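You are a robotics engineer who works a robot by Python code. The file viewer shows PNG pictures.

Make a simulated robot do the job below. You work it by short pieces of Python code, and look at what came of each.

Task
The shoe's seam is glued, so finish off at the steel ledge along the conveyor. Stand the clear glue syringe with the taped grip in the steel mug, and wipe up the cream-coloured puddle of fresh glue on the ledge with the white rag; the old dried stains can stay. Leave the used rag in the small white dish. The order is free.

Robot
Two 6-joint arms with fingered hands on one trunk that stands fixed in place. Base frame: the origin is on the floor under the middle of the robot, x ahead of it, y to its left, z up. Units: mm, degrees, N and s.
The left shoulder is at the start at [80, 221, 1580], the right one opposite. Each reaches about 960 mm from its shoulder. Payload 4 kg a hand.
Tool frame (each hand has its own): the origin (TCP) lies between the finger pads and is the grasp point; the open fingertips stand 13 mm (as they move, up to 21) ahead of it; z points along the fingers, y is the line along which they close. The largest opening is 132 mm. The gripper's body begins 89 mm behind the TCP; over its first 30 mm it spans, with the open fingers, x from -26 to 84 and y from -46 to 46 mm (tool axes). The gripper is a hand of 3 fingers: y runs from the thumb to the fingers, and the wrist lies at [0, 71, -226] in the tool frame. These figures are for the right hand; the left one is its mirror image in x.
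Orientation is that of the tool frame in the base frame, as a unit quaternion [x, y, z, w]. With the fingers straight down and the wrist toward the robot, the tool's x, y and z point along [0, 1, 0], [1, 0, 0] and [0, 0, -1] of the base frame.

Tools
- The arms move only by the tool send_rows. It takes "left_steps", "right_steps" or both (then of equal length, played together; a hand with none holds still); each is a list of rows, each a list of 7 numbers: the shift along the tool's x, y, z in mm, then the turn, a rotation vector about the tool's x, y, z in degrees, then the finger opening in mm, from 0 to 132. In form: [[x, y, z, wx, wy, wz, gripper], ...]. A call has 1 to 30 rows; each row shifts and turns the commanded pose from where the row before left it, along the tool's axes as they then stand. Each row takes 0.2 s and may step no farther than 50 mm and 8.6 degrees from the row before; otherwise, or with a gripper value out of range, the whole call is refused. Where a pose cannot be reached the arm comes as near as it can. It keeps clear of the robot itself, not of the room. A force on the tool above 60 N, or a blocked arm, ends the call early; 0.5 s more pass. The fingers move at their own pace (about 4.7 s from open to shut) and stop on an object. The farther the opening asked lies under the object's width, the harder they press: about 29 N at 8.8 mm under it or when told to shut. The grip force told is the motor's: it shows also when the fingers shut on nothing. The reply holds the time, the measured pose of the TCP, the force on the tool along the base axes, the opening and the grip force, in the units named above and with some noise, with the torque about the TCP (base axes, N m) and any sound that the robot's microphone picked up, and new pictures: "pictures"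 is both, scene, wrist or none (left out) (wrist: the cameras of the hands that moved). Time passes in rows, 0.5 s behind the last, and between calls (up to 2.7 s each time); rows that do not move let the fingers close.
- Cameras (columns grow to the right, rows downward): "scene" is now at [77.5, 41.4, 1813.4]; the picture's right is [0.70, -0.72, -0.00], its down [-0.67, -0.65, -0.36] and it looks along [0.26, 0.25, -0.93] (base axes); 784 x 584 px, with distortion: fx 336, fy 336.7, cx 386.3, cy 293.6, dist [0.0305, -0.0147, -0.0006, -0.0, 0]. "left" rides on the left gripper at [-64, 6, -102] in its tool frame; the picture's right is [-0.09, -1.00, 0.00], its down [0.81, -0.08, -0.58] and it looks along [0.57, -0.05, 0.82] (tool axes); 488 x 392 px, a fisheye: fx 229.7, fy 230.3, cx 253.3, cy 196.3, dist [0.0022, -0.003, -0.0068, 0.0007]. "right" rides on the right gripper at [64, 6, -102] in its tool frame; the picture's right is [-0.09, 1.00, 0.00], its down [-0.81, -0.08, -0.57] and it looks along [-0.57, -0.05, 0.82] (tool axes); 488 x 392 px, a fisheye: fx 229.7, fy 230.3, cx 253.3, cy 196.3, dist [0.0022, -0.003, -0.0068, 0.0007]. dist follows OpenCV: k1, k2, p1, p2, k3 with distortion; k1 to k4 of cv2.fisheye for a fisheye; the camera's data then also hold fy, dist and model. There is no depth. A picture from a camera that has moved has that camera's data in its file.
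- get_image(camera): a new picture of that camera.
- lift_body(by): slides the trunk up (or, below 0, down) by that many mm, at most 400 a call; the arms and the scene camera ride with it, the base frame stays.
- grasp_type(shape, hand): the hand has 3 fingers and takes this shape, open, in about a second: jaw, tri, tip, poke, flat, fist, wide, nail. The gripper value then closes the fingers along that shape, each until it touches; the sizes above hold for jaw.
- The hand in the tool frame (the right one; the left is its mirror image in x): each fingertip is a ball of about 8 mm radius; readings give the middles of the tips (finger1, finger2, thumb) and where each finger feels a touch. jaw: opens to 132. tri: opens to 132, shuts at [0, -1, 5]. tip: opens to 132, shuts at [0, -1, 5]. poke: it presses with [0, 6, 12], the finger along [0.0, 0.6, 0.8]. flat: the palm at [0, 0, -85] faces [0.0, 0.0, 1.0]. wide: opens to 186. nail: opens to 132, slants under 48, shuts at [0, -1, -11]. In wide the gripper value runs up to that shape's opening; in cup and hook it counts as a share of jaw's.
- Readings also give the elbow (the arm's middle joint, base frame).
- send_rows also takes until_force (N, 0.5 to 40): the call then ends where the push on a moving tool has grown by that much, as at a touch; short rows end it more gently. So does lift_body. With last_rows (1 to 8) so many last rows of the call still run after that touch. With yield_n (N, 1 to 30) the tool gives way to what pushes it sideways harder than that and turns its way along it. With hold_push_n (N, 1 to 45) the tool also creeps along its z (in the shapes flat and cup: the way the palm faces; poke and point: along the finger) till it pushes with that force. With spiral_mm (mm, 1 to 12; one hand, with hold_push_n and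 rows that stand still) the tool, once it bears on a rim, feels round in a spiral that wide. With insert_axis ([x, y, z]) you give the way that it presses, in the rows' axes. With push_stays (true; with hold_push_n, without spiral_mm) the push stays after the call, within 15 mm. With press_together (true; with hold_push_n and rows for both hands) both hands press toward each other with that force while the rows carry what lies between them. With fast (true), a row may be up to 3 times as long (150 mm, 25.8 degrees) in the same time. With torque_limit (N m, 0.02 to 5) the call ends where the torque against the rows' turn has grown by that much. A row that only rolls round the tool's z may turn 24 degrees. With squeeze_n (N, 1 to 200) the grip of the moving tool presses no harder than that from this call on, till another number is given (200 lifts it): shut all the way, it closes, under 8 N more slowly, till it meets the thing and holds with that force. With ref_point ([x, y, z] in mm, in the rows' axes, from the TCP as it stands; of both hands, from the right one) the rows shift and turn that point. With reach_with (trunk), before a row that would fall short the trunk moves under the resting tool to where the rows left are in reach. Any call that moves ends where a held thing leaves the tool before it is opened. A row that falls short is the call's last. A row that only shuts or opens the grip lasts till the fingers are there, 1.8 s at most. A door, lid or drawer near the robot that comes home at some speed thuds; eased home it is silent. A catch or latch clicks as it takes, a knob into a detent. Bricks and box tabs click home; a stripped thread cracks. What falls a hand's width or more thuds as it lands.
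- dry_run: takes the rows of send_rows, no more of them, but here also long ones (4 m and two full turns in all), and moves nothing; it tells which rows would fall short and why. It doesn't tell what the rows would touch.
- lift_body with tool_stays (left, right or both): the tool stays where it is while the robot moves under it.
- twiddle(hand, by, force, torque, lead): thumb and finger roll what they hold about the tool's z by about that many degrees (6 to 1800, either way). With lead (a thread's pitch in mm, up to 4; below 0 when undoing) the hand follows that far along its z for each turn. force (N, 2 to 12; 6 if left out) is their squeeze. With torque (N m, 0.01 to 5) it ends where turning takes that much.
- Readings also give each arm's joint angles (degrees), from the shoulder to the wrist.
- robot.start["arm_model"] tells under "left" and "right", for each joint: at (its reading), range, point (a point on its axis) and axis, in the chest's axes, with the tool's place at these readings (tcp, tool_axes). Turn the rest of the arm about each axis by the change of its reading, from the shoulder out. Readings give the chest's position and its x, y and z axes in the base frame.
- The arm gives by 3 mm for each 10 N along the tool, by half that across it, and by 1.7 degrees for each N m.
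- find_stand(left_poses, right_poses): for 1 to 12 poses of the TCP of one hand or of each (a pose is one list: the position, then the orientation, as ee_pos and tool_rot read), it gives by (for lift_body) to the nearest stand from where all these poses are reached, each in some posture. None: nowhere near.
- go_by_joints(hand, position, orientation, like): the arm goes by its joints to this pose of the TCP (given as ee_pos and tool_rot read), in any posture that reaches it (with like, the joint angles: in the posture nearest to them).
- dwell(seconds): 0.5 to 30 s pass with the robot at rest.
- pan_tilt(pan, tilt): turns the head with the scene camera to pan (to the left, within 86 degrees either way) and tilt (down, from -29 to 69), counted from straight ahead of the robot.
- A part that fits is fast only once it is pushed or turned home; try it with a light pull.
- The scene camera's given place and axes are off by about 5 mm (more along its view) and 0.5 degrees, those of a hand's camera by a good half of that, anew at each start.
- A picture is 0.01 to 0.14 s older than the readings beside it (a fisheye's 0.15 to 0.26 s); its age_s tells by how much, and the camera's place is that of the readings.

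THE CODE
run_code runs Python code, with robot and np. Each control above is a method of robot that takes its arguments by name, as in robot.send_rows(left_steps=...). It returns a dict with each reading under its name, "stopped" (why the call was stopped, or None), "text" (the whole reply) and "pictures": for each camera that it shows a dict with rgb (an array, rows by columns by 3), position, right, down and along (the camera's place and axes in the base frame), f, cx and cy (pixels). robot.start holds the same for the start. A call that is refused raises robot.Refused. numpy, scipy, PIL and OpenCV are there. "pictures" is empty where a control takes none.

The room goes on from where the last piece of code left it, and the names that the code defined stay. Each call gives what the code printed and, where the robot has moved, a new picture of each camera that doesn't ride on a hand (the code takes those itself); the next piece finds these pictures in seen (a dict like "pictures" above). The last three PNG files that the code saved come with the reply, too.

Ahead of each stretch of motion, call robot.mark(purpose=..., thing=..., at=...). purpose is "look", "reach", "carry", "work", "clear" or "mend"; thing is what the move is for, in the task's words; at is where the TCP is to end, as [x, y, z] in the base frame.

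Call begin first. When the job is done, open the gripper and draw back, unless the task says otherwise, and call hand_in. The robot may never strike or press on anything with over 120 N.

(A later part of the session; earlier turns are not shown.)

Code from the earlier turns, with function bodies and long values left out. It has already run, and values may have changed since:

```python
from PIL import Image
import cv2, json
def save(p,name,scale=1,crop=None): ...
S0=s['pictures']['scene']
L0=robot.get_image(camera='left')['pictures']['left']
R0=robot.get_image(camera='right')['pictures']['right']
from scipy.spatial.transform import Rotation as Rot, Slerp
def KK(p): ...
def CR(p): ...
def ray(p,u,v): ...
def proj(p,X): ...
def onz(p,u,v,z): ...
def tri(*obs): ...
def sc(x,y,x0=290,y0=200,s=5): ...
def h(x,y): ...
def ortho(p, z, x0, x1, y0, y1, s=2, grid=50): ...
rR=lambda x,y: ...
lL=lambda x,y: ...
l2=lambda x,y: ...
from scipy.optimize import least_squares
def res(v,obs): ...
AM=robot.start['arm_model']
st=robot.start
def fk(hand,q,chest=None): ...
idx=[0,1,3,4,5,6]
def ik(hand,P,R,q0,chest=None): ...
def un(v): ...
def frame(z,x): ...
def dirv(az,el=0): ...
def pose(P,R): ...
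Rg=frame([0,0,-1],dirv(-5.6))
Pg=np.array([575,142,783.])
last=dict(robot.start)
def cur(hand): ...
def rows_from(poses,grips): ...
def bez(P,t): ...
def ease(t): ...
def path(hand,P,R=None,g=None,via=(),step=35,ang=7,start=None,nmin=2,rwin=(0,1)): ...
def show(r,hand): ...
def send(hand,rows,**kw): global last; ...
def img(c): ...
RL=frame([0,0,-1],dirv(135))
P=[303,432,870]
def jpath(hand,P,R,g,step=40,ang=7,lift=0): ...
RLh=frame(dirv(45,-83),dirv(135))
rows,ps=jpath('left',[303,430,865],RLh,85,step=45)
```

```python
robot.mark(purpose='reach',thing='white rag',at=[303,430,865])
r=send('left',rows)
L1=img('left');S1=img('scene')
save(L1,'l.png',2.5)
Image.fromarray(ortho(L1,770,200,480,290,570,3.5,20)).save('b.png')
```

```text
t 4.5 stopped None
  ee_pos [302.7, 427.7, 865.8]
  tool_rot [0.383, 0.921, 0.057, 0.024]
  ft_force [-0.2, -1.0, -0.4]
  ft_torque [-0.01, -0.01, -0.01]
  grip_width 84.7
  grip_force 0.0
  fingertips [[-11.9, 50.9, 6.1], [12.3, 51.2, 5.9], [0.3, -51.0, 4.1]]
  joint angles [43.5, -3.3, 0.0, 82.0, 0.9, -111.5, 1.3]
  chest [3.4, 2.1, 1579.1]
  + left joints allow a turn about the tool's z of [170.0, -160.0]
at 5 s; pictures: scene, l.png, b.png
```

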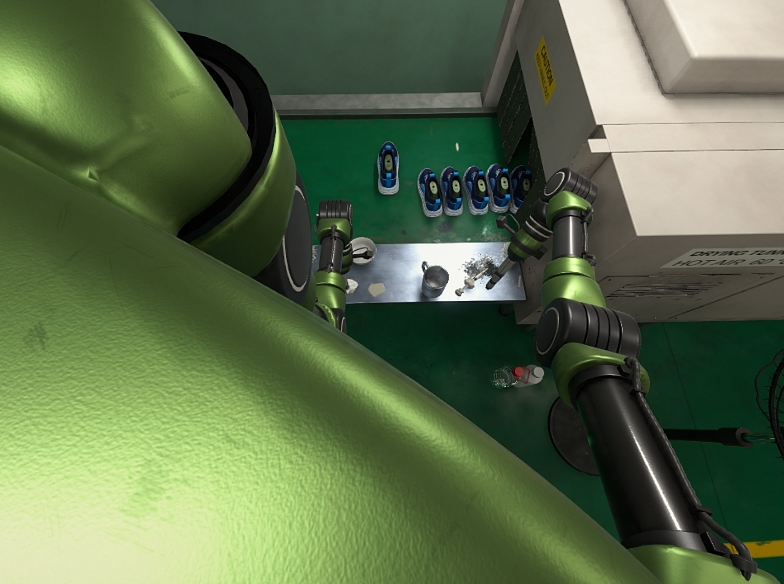

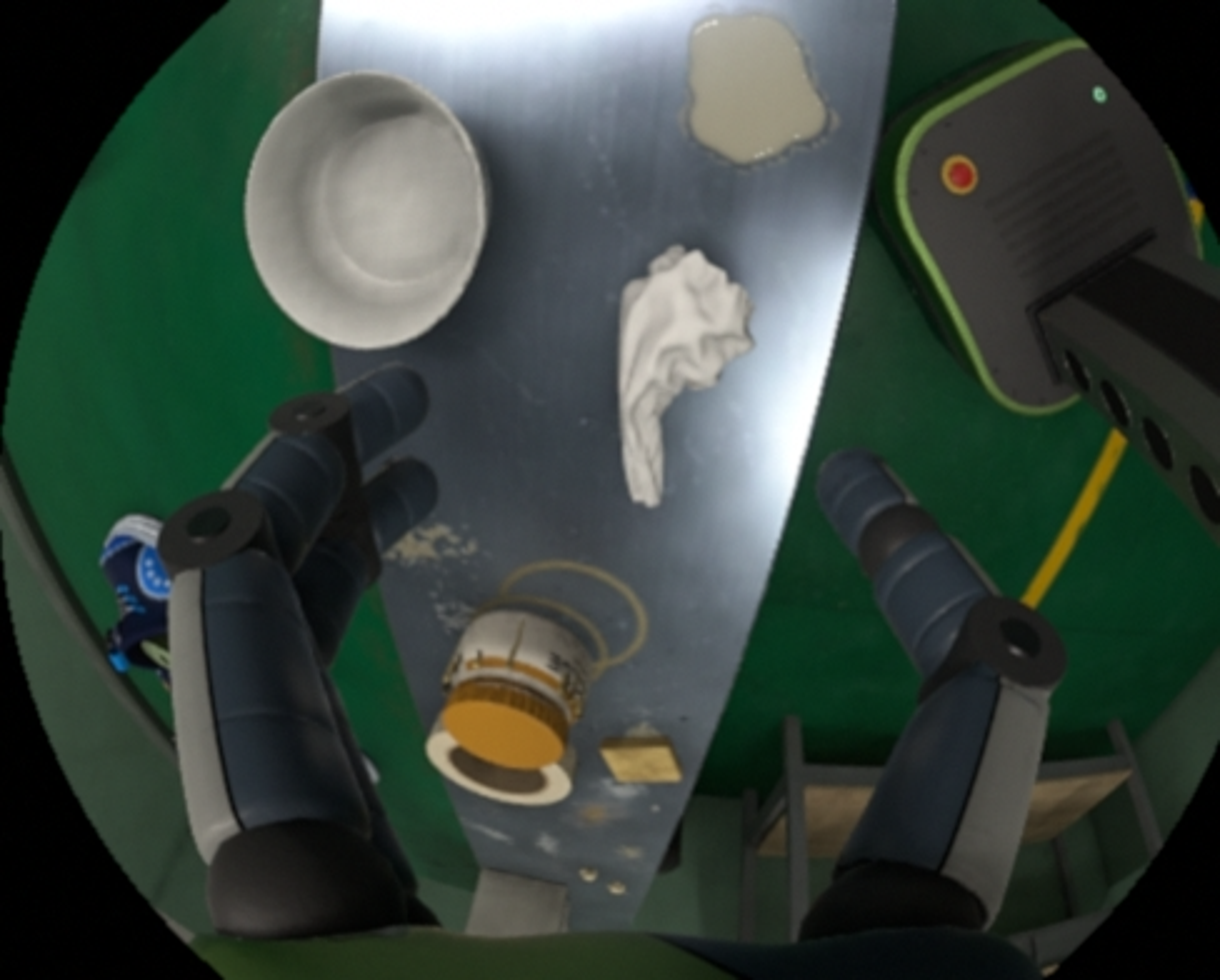

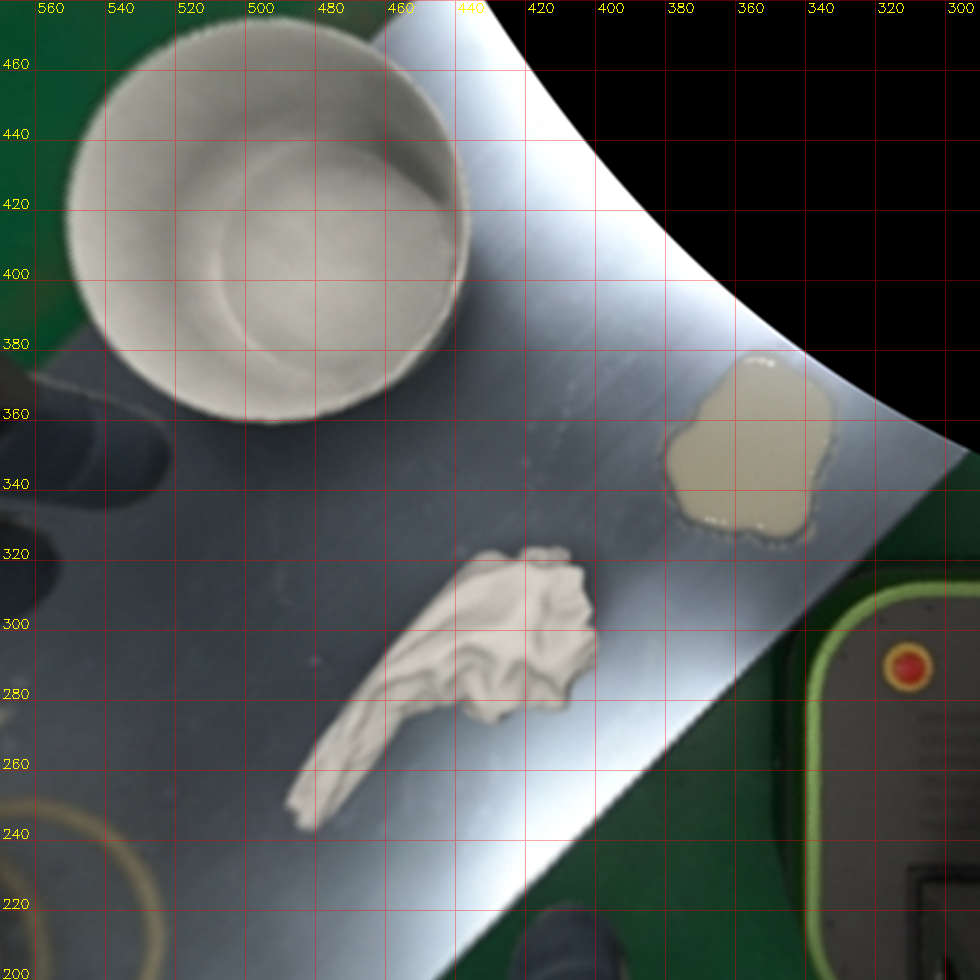

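```python
a=lambda x,y:sc(x,y,0,0,2.5)
print('tail',tri((L0,*l2(573,590)),(L1,*a(647,505))))
print('pud',tri((L0,*l2(575,318)),(L1,*a(742,165))))
print('pudc',tri((S0,*sc(433,448)),(L1,*a(755,90))))
print('stain',tri((L0,*l2(310,715)),(L1,*a(425,545))))
obs=[(L1,a(*q)) for q in [(247,210),(280,112),(365,72),(450,112),(488,205),(452,305),(360,347),(280,305)]]+[(L0,l2(*q)) for q in [(197,548),(240,472),(350,434),(430,460),(453,510),(400,590),(300,622),(220,597)]]
r=least_squares(res,[410,480,810,45],args=(obs,));print(r.x,r.fun)
Ls=[img('left') for i in range(4)]
L1a=dict(L1);L1a['rgb']=np.mean([p['rgb'] for p in Ls],0).astype(np.uint8)
save(L1a,'l.png',8,(220,85,330,215))
save(L0,'l2.png',14,(455,255,488,310))
save(S1,'s.png',6,(310,220,500,320))
```

```text
tail (array([243.3, 488.5, 765.6]), [1.4, 1.4])
pud (array([335.5, 379.8, 748.4]), [8.3, 8.3])
pudc (array([349.7, 355.3, 778.9]), [0.4, 0.4])
stain (array([279.9, 638.7, 734.9]), [5.3, 5.3])
[407.  478.5 795.2  50.5] [-0.9  0.2 -0.7 -0.6  0.8 -0.8 -1.1 -0.6 -0.2  1.9  0.6 -1.3  0.2  1.7
  1.2 -0.2]
at 5 s; pictures: l.png, l2.png, s.png
```

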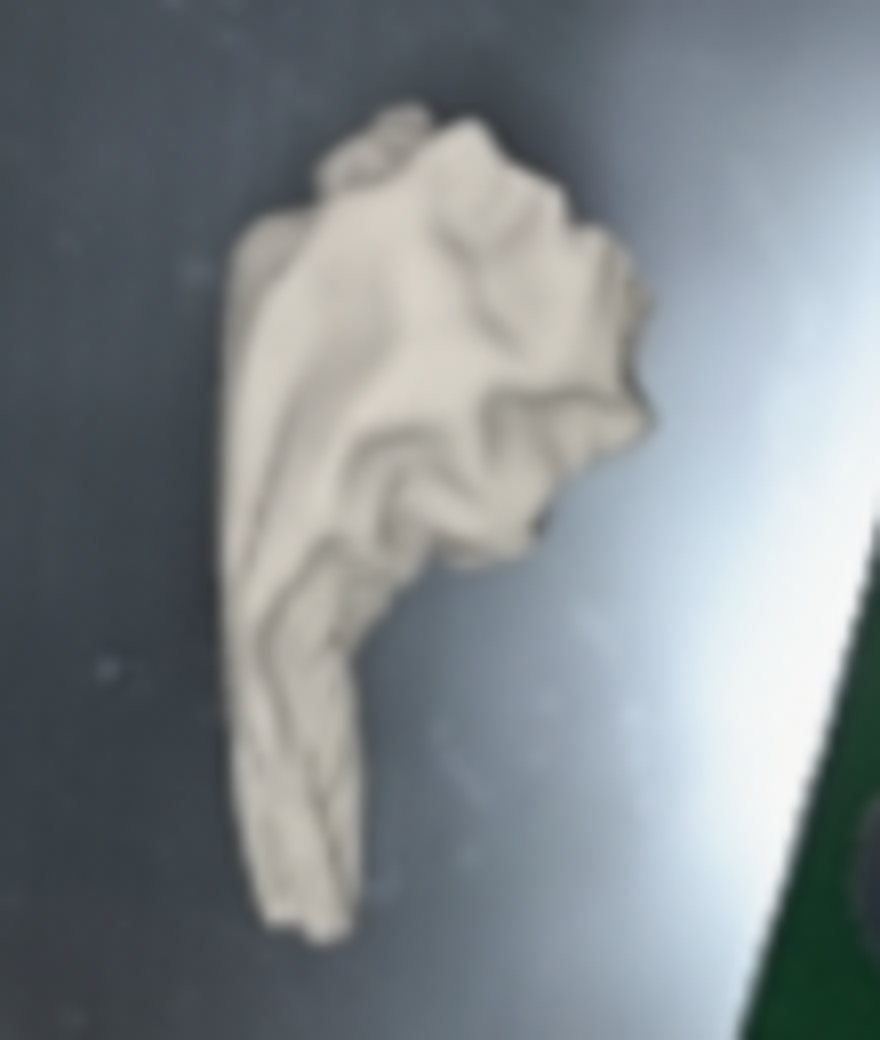

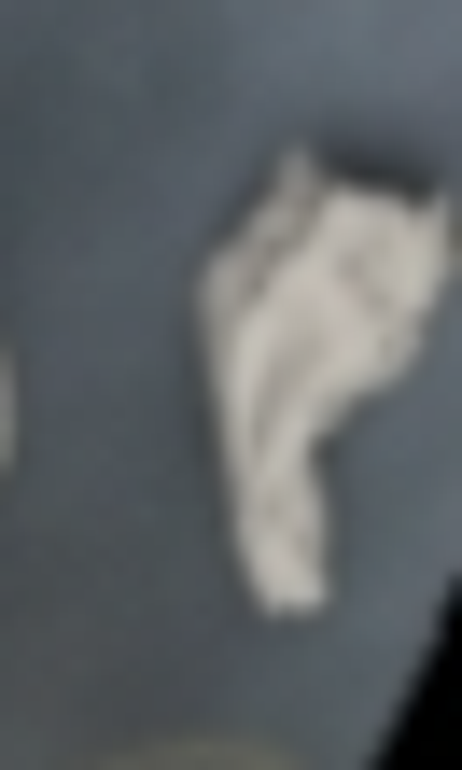

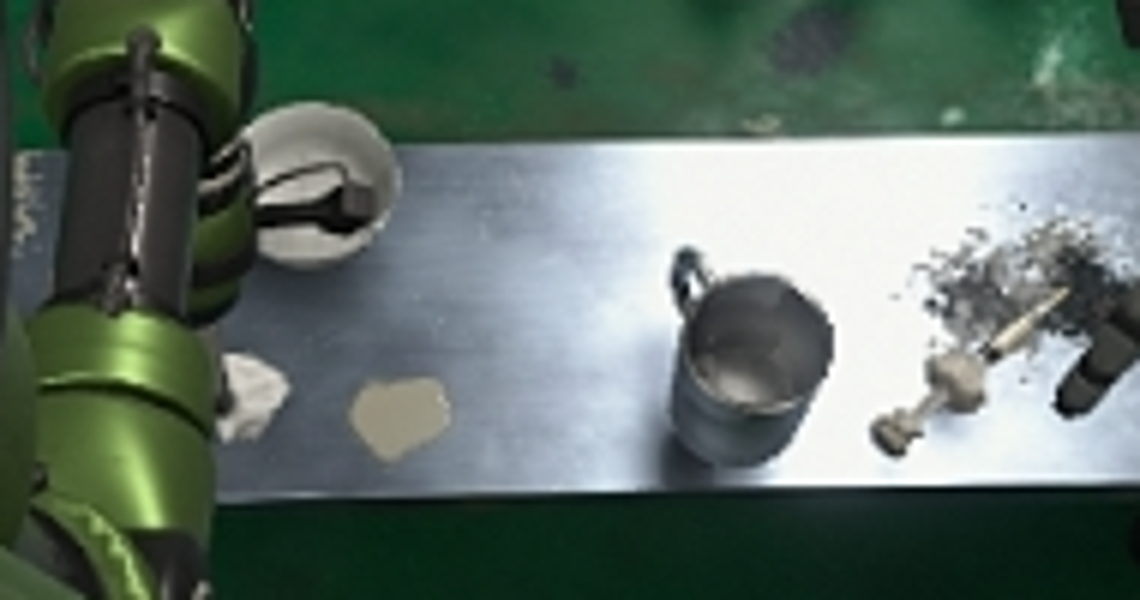

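```python
b=lambda x,y:sc(x,y,220,85,8); c=lambda x,y:sc(x,y,455,255,14)
for n,p,q in [('peak',(470,122),(442,195)),('bump',(412,106),(297,145)),('sh',(245,235),(203,275)),('tailL',(270,925),(265,612)),('tailR',(340,940),(322,610)),('dim',(480,240),(375,265))]:
    print(n,tri((L1,*b(*p)),(L0,*c(*q))))
ims=[ortho(p,760,150,480,290,680,2,50) for p in (L0,L1a)]
Image.fromarray(np.hstack(ims)).save('a.png')
ims=[ortho(p,760,480,830,-40,260,1.8,50) for p in (L0,R0,S1)]
Image.fromarray(np.hstack(ims)).save('b.png')
```

```text
peak (array([315.4, 395.5, 784.6]), [7.6, 7.6])
bump (array([320.8, 409.6, 755.8]), [0.3, 0.3])
sh (array([321.6, 434.8, 760.1]), [0.9, 0.9])
tailL (array([248.2, 491.2, 766.1]), [1.0, 1.0])
tailR (array([244.6, 480.3, 773.8]), [0.4, 0.4])
dim (array([307.4, 409.4, 778.1]), [0.5, 0.5])
at 5 s; pictures: a.png, b.png
```

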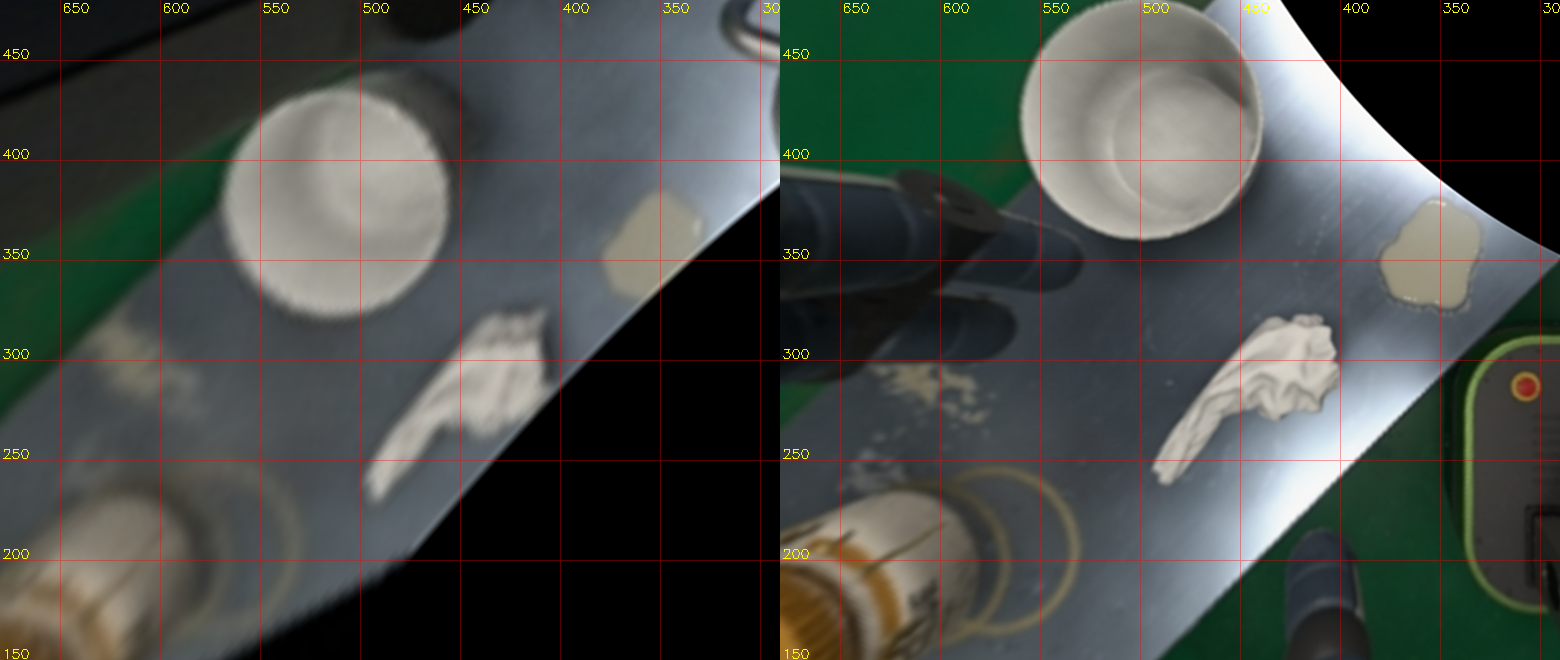

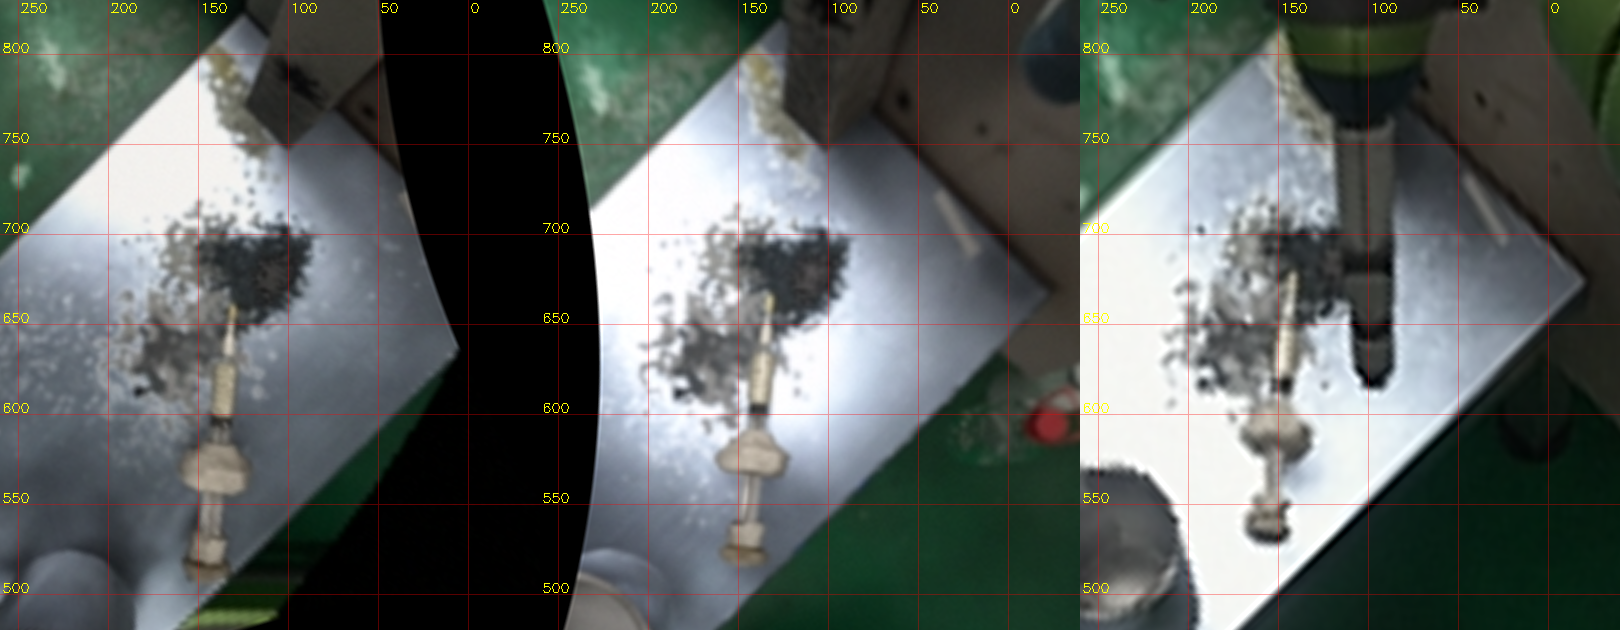

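```python
robot.mark(purpose='reach',thing='white rag',at=[298,425,773])
rows=path('left',[298,425,790],RL,70,step=18)
r=send('left',rows)
L2=img('left');save(L2,'l.png',2.5)
Image.fromarray(np.hstack([ortho(p,757,150,420,350,680,2.2,50) for p in (L1a,L2)])).save('a.png')
```

```text
t 6.2 stopped None
  ee_pos [299.6, 426.4, 790.0]
  tool_rot [0.381, 0.925, -0.002, -0.001]
  ft_force [-0.4, -0.4, -0.3]
  ft_torque [-0.01, -0.04, 0.02]
  grip_width 69.3
  grip_force 0.0
  fingertips [[-12.0, 42.0, 6.0], [12.2, 42.3, 6.2], [0.0, -43.8, 3.5]]
  joint angles [43.6, 7.2, 0.0, 54.5, 1.1, -101.7, 1.4]
  chest [3.9, 2.6, 1579.1]
  + left joints allow a turn about the tool's z of [170.0, -160.0]
at 6 s; pictures: scene, l.png, a.png
```

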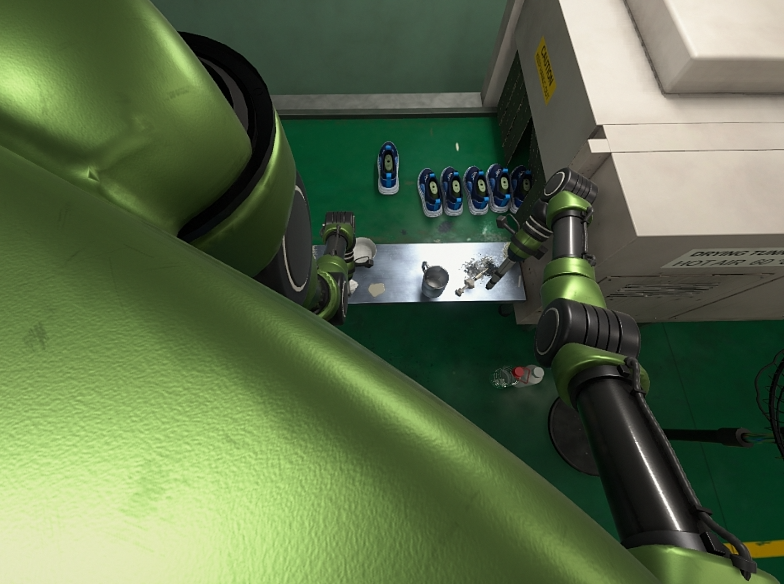

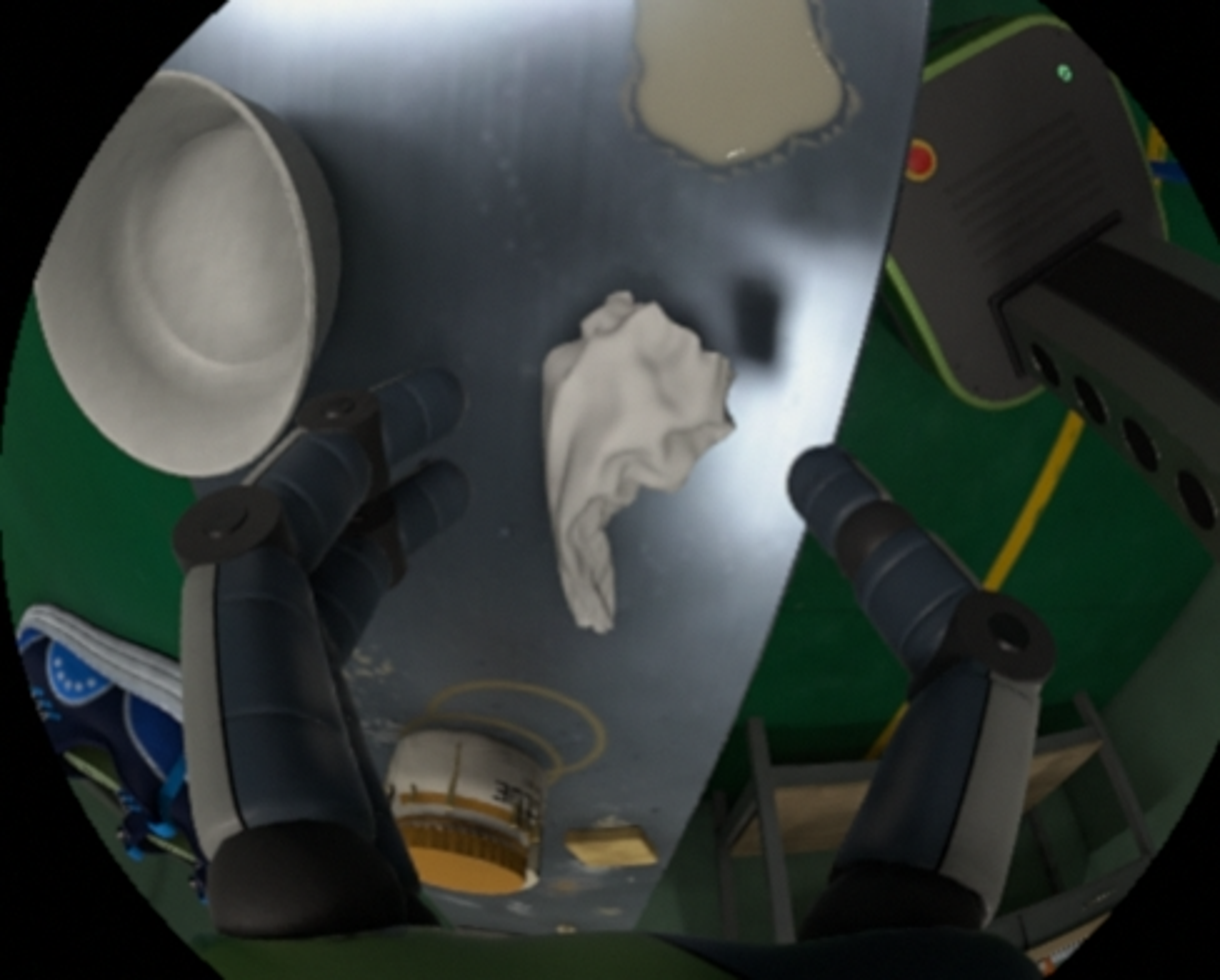

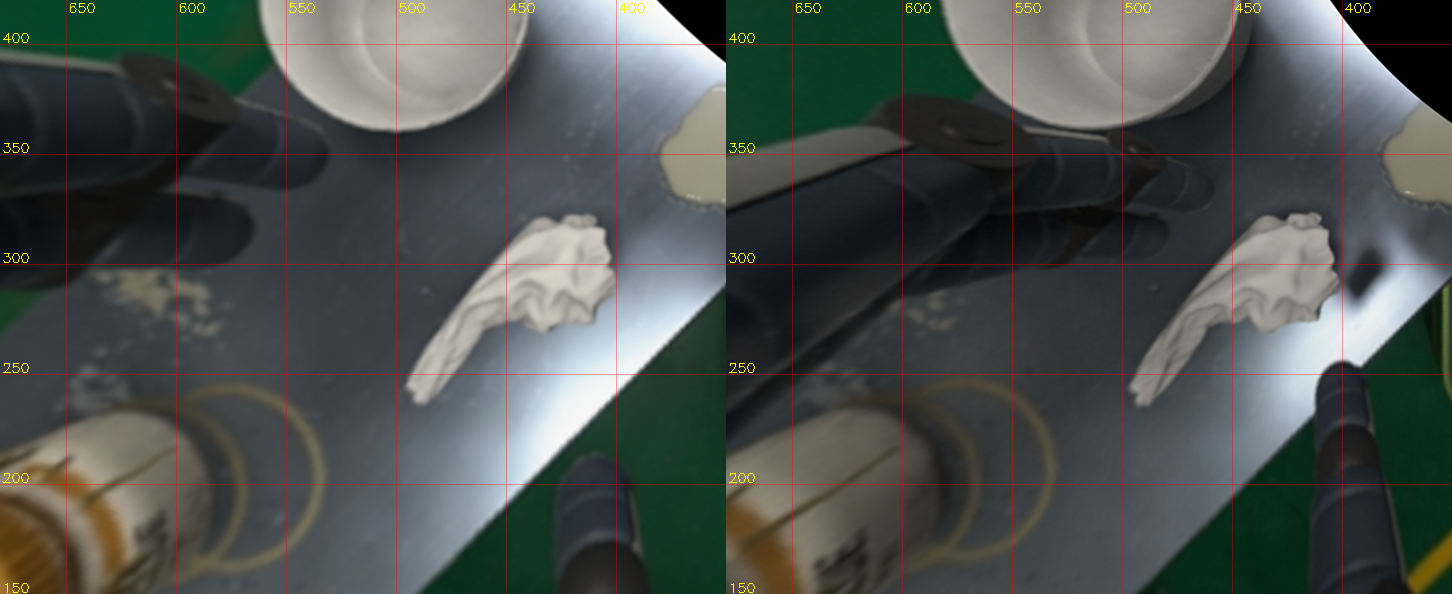

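```python
rows=[[0,-.3,4,0,0,0,66]]*7+[[0,0,-3,0,0,0,66]]
r=send('left',rows,until_force=2.5,last_rows=1)
print(r['text'])
L3=img('left');save(L3,'l.png',2.5)
```

```text
t 8.4 stopped stopped in row 8 (left hand): the force on the tool changed by as much as was asked; the commanded pose now lies on the row's line, as far along as the tool got
  ee_pos [294.6, 423.9, 764.7]
  tool_rot [0.381, 0.925, 0.001, 0.0]
  ft_force [0.1, 0.0, 1.6]
  ft_torque [0.08, -0.06, 0.04]
  grip_width 65.3
  grip_force 0.0
  fingertips [[-12.3, 39.6, 5.3], [11.8, 40.1, 5.3], [0.1, -41.8, 3.5]]
  joint angles [43.9, 10.5, 0.0, 44.8, 0.9, -95.1, 1.0]
  chest [3.6, 2.2, 1579.1]
  + left_touch [[-10.5, 40.7, 14.0], [12.5, 40.9, 13.5], None]
  + left joints allow a turn about the tool's z of [170.0, -160.0]
  + stopped in row 8 (left hand) the force on the tool changed by as much as was asked; the commanded pose now lies on the row's line, as far along as the tool got
clock: 8.4
left_ee_pos: [294.6, 423.9, 764.7]
left_tool_rot: [0.381, 0.925, 0.001, 0.0]
left_ft_force: [0.1, 0.0, 1.6]
left_ft_torque: [0.08, -0.06, 0.04]
left_grip_width: 65.3
left_grip_force: 0.0
left_shape: jaw
left_fingertips: [[-12.3, 39.6, 5.3], [11.8, 40.1, 5.3], [0.1, -41.8, 3.5]]
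left_touch: [[-10.5, 40.7, 14.0], [12.5, 40.9, 13.5], -]
left_joint angles: [43.9, 10.5, 0.0, 44.8, 0.9, -95.1, 1.0]
left_elbow: [157.0, 293.5, 1219.2]
right_ee_pos: [562.6, 75.2, 1021.7]
right_tool_rot: [0.706, 0.708, -0.001, -0.001]
right_ft_force: [0.5, 0.0, -0.2]
right_ft_torque: [-0.03, -0.01, 0.0]
right_grip_width: 131.9
right_grip_force: 0.1
right_shape: jaw
right_fingertips: [[12.4, 73.1, 5.8], [-12.1, 74.6, 5.6], [0.2, -74.9, 3.8]]
right_joint angles: [-28.2, 45.5, 0.0, 34.8, 19.6, -115.5, 31.0]
right_elbow: [339.4, -80.4, 1341.2]
left joints allow a turn about the tool's z of: [170.0, -160.0]
trunk travel left (down, up): [-832.0, 8.0]
chest position: [3.6, 2.2, 1579.1]
chest axes: [[1.0, 0.0, -0.0024], [0.0, 1.0, -0.0013], [0.0024, 0.0013, 1.0]]
head pan, tilt: [44.1, 68.8]
stopped in row 8 (left hand): the force on the tool changed by as much as was asked; the commanded pose now lies on the row's line, as far along as the tool got
at 8 s; pictures: scene, l.png
```

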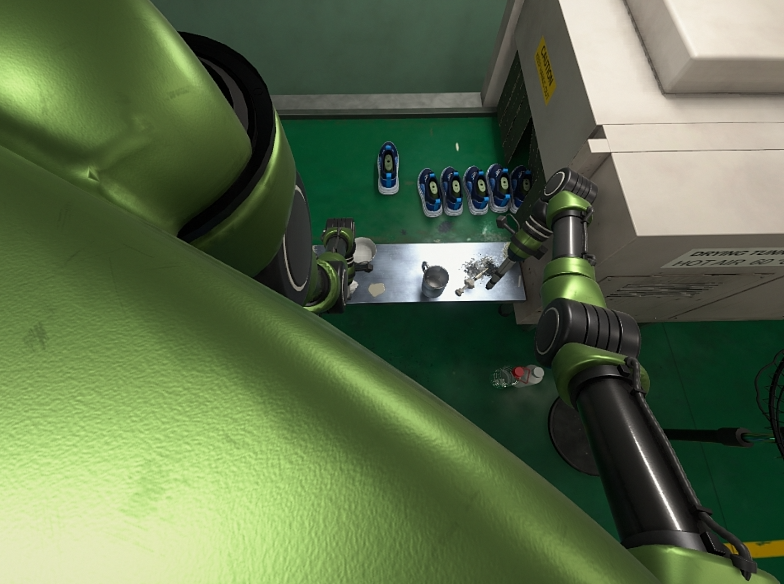

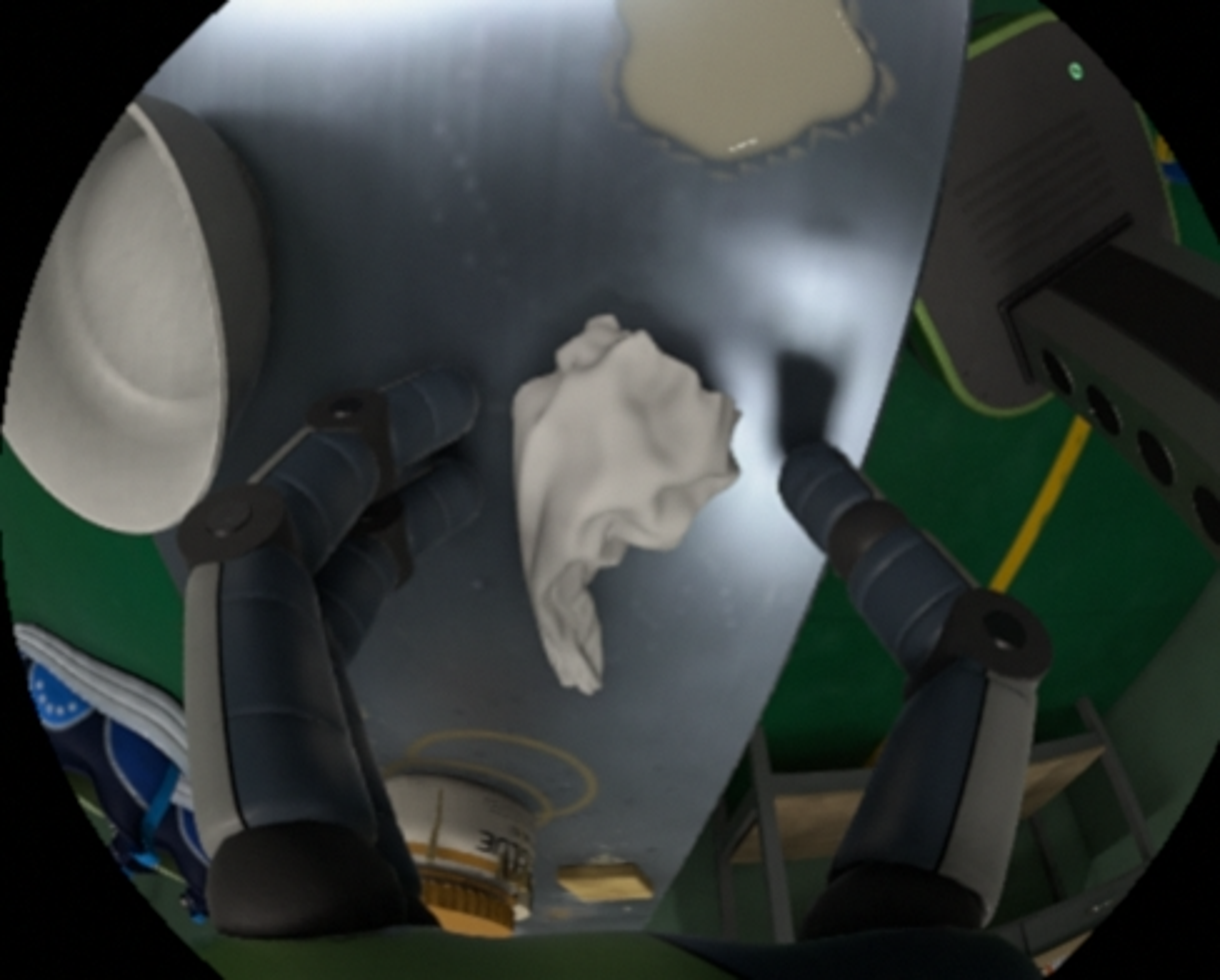

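```python
ZL=750.7
robot.mark(purpose='reach',thing='white rag',at=[295,425,770])
rows=[[0.5,0.5,-3,0,0,0,55],[0.5,0,-3,0,0,0,45]]+[[0,0,0,0,0,0,0]]*2
r=send('left',rows,squeeze_n=20)
L4=img('left');save(L4,'l.png',2.5)
```

```text
t 11.8 stopped None
  ee_pos [294.9, 424.6, 771.1]
  tool_rot [0.38, 0.925, -0.001, -0.001]
  ft_force [-0.4, -0.1, -0.1]
  ft_torque [0.0, 0.04, 0.02]
  grip_width 0.2
  grip_force 20.2
  fingertips [[-11.8, 4.8, 5.3], [11.5, 4.8, 6.1], [-0.2, -5.3, 5.1]]
  joint angles [44.1, 9.5, 0.0, 47.5, 0.8, -97.0, 0.9]
  chest [3.7, 2.4, 1579.1]
  + left_mean force [0.21, -0.09, 0.26]
  + right_mean force [0.23, -0.16, 0.14]
  + left joints allow a turn about the tool's z of [170.0, -160.0]
at 12 s; pictures: scene, l.png
```

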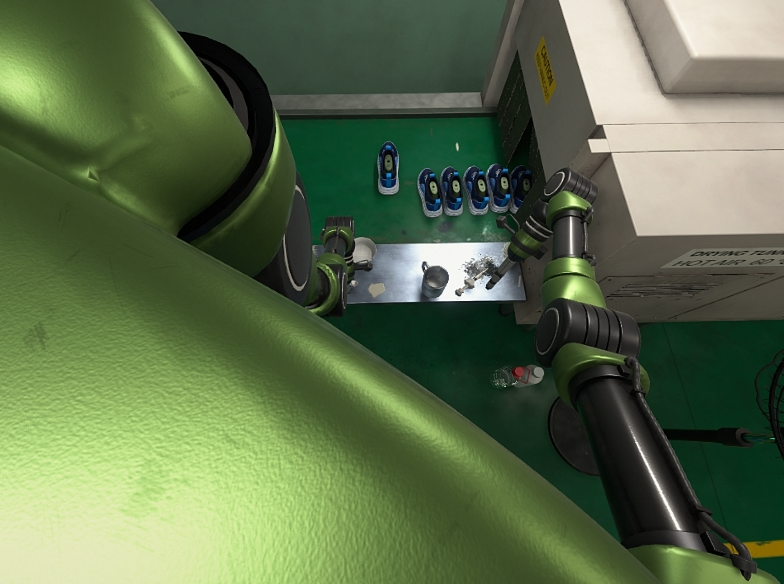

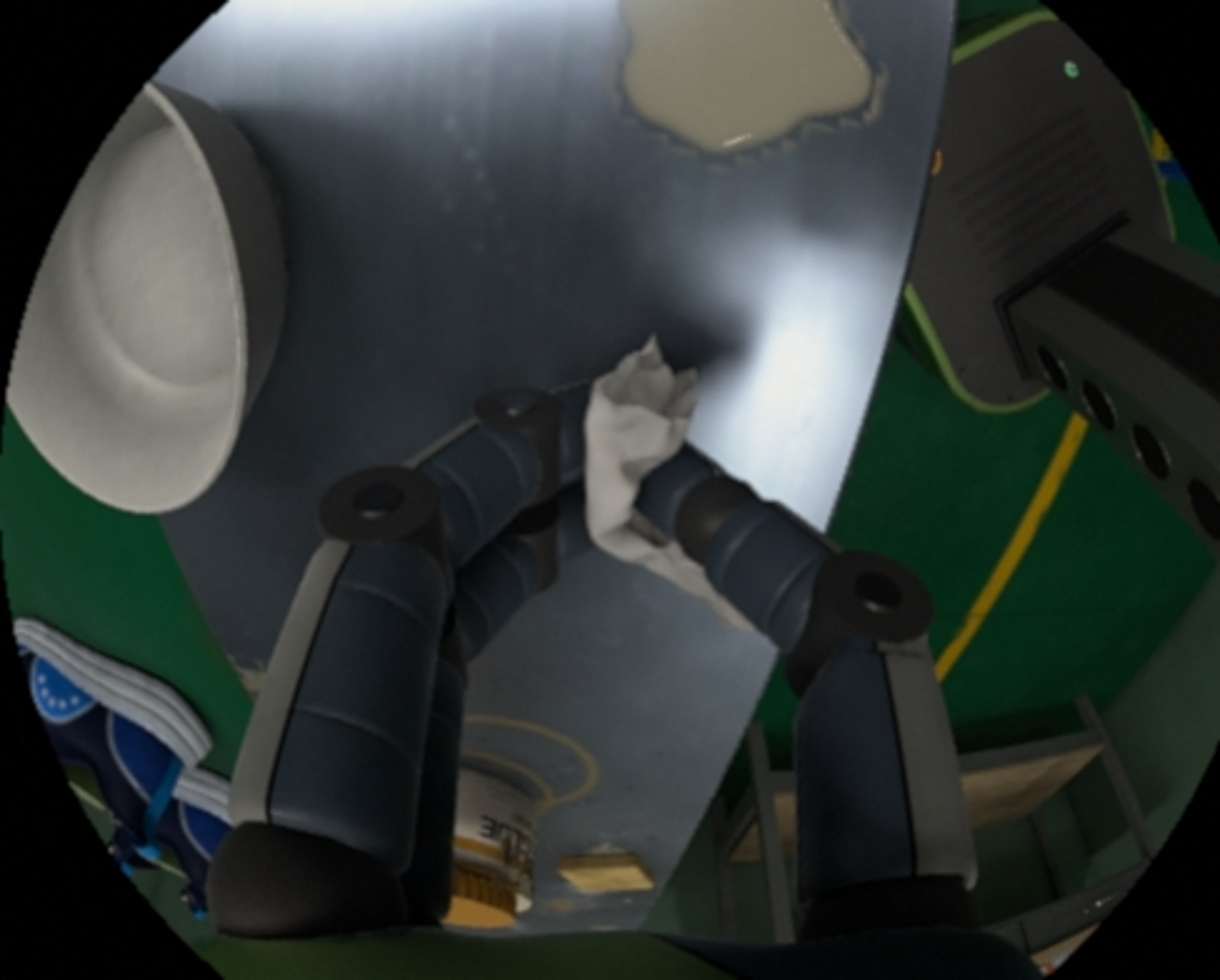

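```python
U=dirv(135);V=dirv(45)
def uv(u,v,z): return U*u+V*v+np.array([0,0,z])
def orthoUV(p,z,u0,u1,v0,v1,s=4,grid=20):
    # up=+v, left=+u
    W=int((u1-u0)*s);H=int((v1-v0)*s)
    us=u1-(np.arange(W)+.5)/s; vs=v1-(np.arange(H)+.5)/s
    A,B=np.meshgrid(us,vs)
    X=A.reshape(-1,1)*U+B.reshape(-1,1)*V+[0,0,z]
    m=proj(p,X).reshape(H,W,2).astype(np.float32)
    im=cv2.remap(p['rgb'],m[...,0],m[...,1],cv2.INTER_CUBIC).copy();ov=im.copy()
    if grid:
        for v in range(int(np.ceil(v0/grid))*grid,int(v1)+1,grid):
            r=int((v1-v)*s);cv2.line(ov,(0,r),(W,r),(255,0,0),1)
            for I in (im,ov):cv2.putText(I,str(v),(2,r-2),0,.45,(255,255,0),1)
        for u in range(int(np.ceil(u0/grid))*grid,int(u1)+1,grid):
            c=int((u1-u)*s);cv2.line(ov,(c,0),(c,H),(255,0,0),1)
            for I in (im,ov):cv2.putText(I,str(u),(c+2,12),0,.45,(255,255,0),1)
    return cv2.addWeighted(im,.75,ov,.25,0)
Image.fromarray(np.hstack([orthoUV(p,ZL,-60,180,430,600,3.2) for p in (L1a,L4)])).save('a.png')
p,_=cur('left');print(p@U,p@V)
save(L4,'l.png',7,(200,110,330,270))
```

```text
91.71174951989529 508.7633290637209
at 12 s; pictures: a.png, l.png
```

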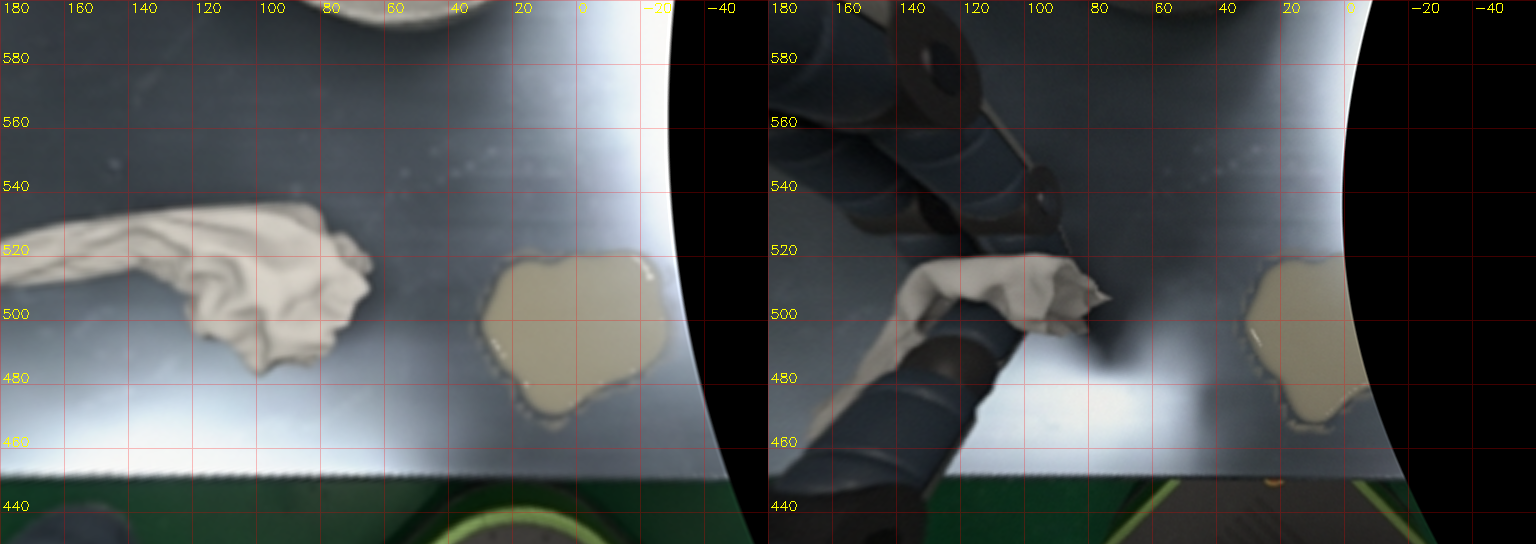

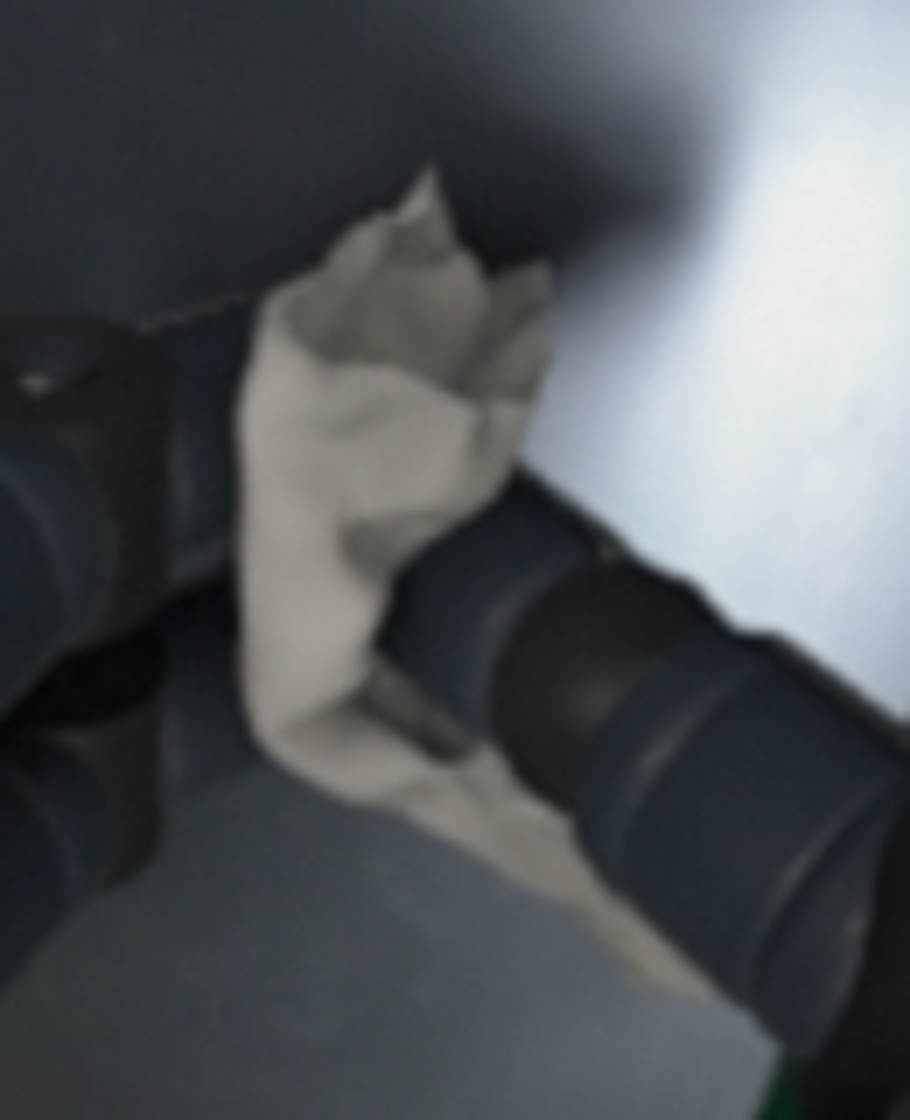

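```python
P=uv(52,481,772)
robot.mark(purpose='carry',thing='white rag',at=list(map(float,P)))
rows=path('left',P,RL,0,via=[uv(88,507,792),uv(58,484,790)],step=14)
r=send('left',rows)
L5=img('left');save(L5,'l.png',2.5)
```

```text
t 13.5 stopped None
  ee_pos [303.8, 377.6, 771.6]
  tool_rot [0.386, 0.923, 0.003, -0.001]
  ft_force [-0.3, -0.1, -0.1]
  ft_torque [-0.01, -0.01, 0.0]
  grip_width 0.2
  grip_force 20.3
  fingertips [[-11.8, 4.8, 5.3], [11.5, 4.8, 6.1], [-0.2, -5.3, 5.1]]
  joint angles [37.0, 4.4, 0.0, 54.5, 4.9, -98.2, 6.7]
  chest [3.8, 2.3, 1579.1]
  + left joints allow a turn about the tool's z of [170.0, -150.0]
at 14 s; pictures: scene, l.png
```

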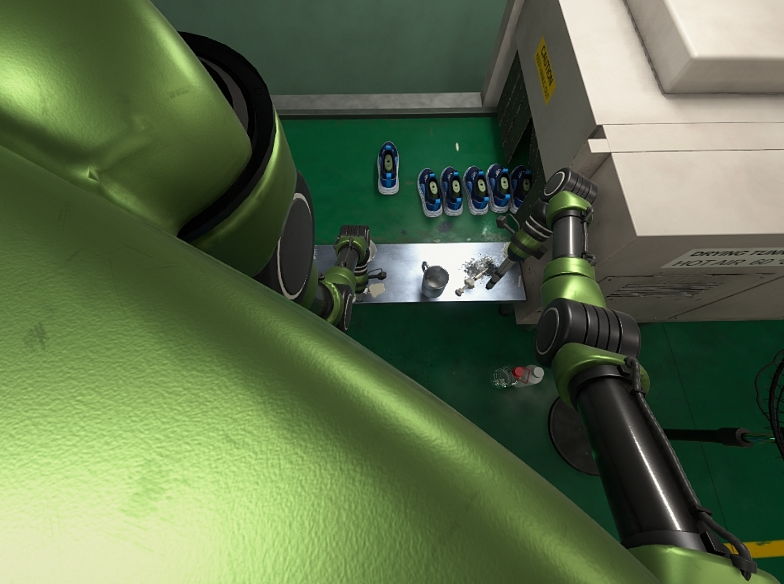

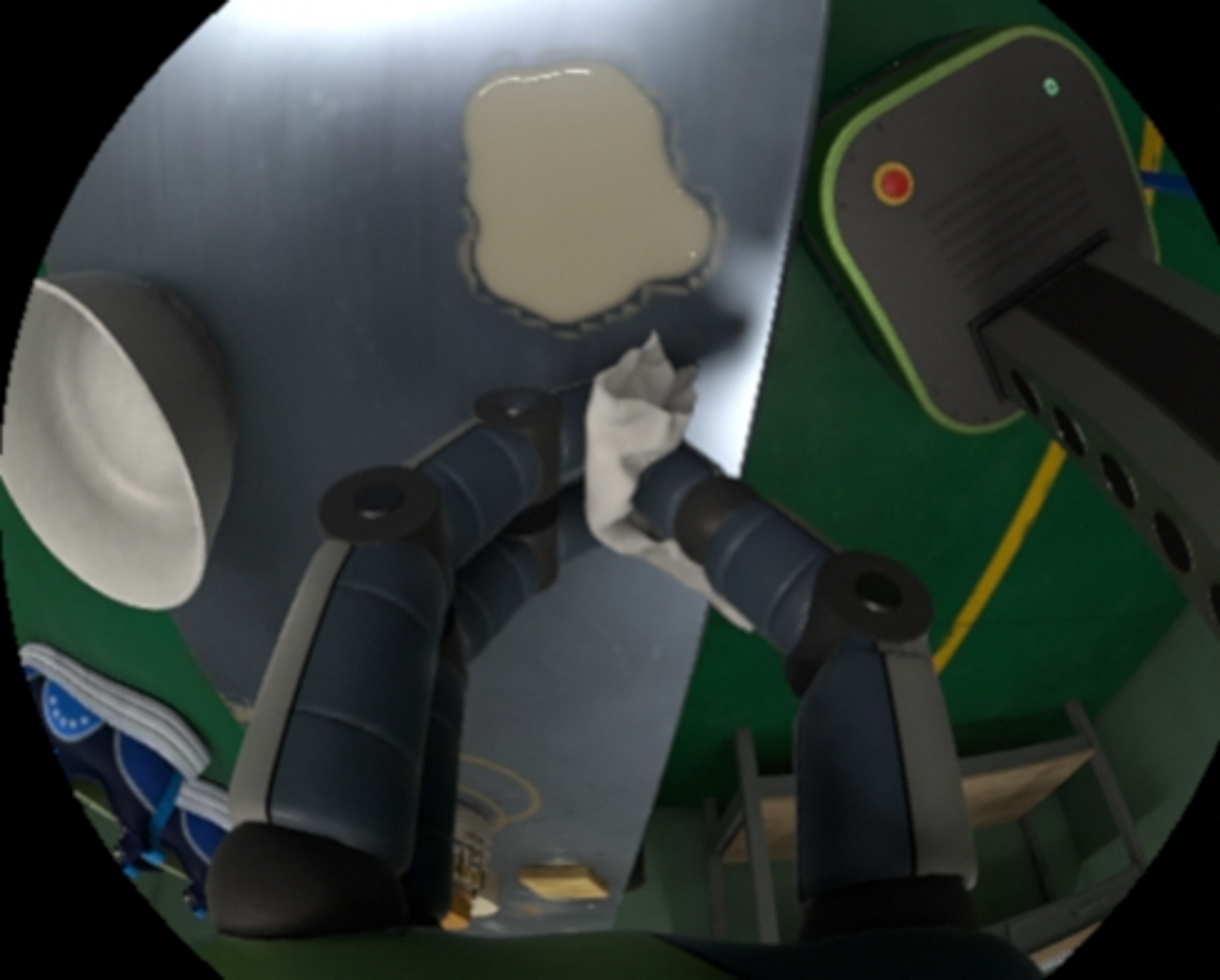

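```python
def wipe_rows(pts,step=12):
    p,R=cur('left');c=np.array([p@U,p@V]);rows=[]
    for q in pts:
        d=np.array(q,float)-c;n=max(1,int(np.ceil(np.linalg.norm(d)/step)))
        w=R.T@(U*d[0]+V*d[1])/n
        rows+=[[float(w[0]),float(w[1]),float(w[2]),0,0,0,0] for _ in range(n)];c=np.array(q,float)
    return rows
robot.mark(purpose='work',thing='puddle of fresh glue',at=list(map(float,uv(45,491,766))))
rows=[[0,0,4,0,0,0,0],[0,0,0,0,0,0,0],[0,0,0,0,0,0,0]]+wipe_rows([(30,476),(0,476),(-30,481),(-34,486),(-30,491),(45,491)])
print(len(rows))
r=send('left',rows,hold_push_n=3)
L6=img('left');save(L6,'l.png',2.5)
```

```text
20
t 18.1 stopped None
  ee_pos [316.1, 380.1, 764.6]
  tool_rot [0.385, 0.923, 0.001, 0.001]
  ft_force [1.6, -1.4, 3.3]
  ft_torque [0.02, 0.0, 0.0]
  grip_width 0.2
  grip_force 20.1
  fingertips [[-11.8, 4.8, 5.3], [11.5, 4.8, 6.1], [-0.2, -5.3, 5.1]]
  joint angles [36.1, 7.4, 0.0, 49.1, 5.6, -95.9, 7.1]
  chest [3.6, 1.9, 1579.1]
  + left joints allow a turn about the tool's z of [180.0, -150.0]
at 18 s; pictures: scene, l.png
```

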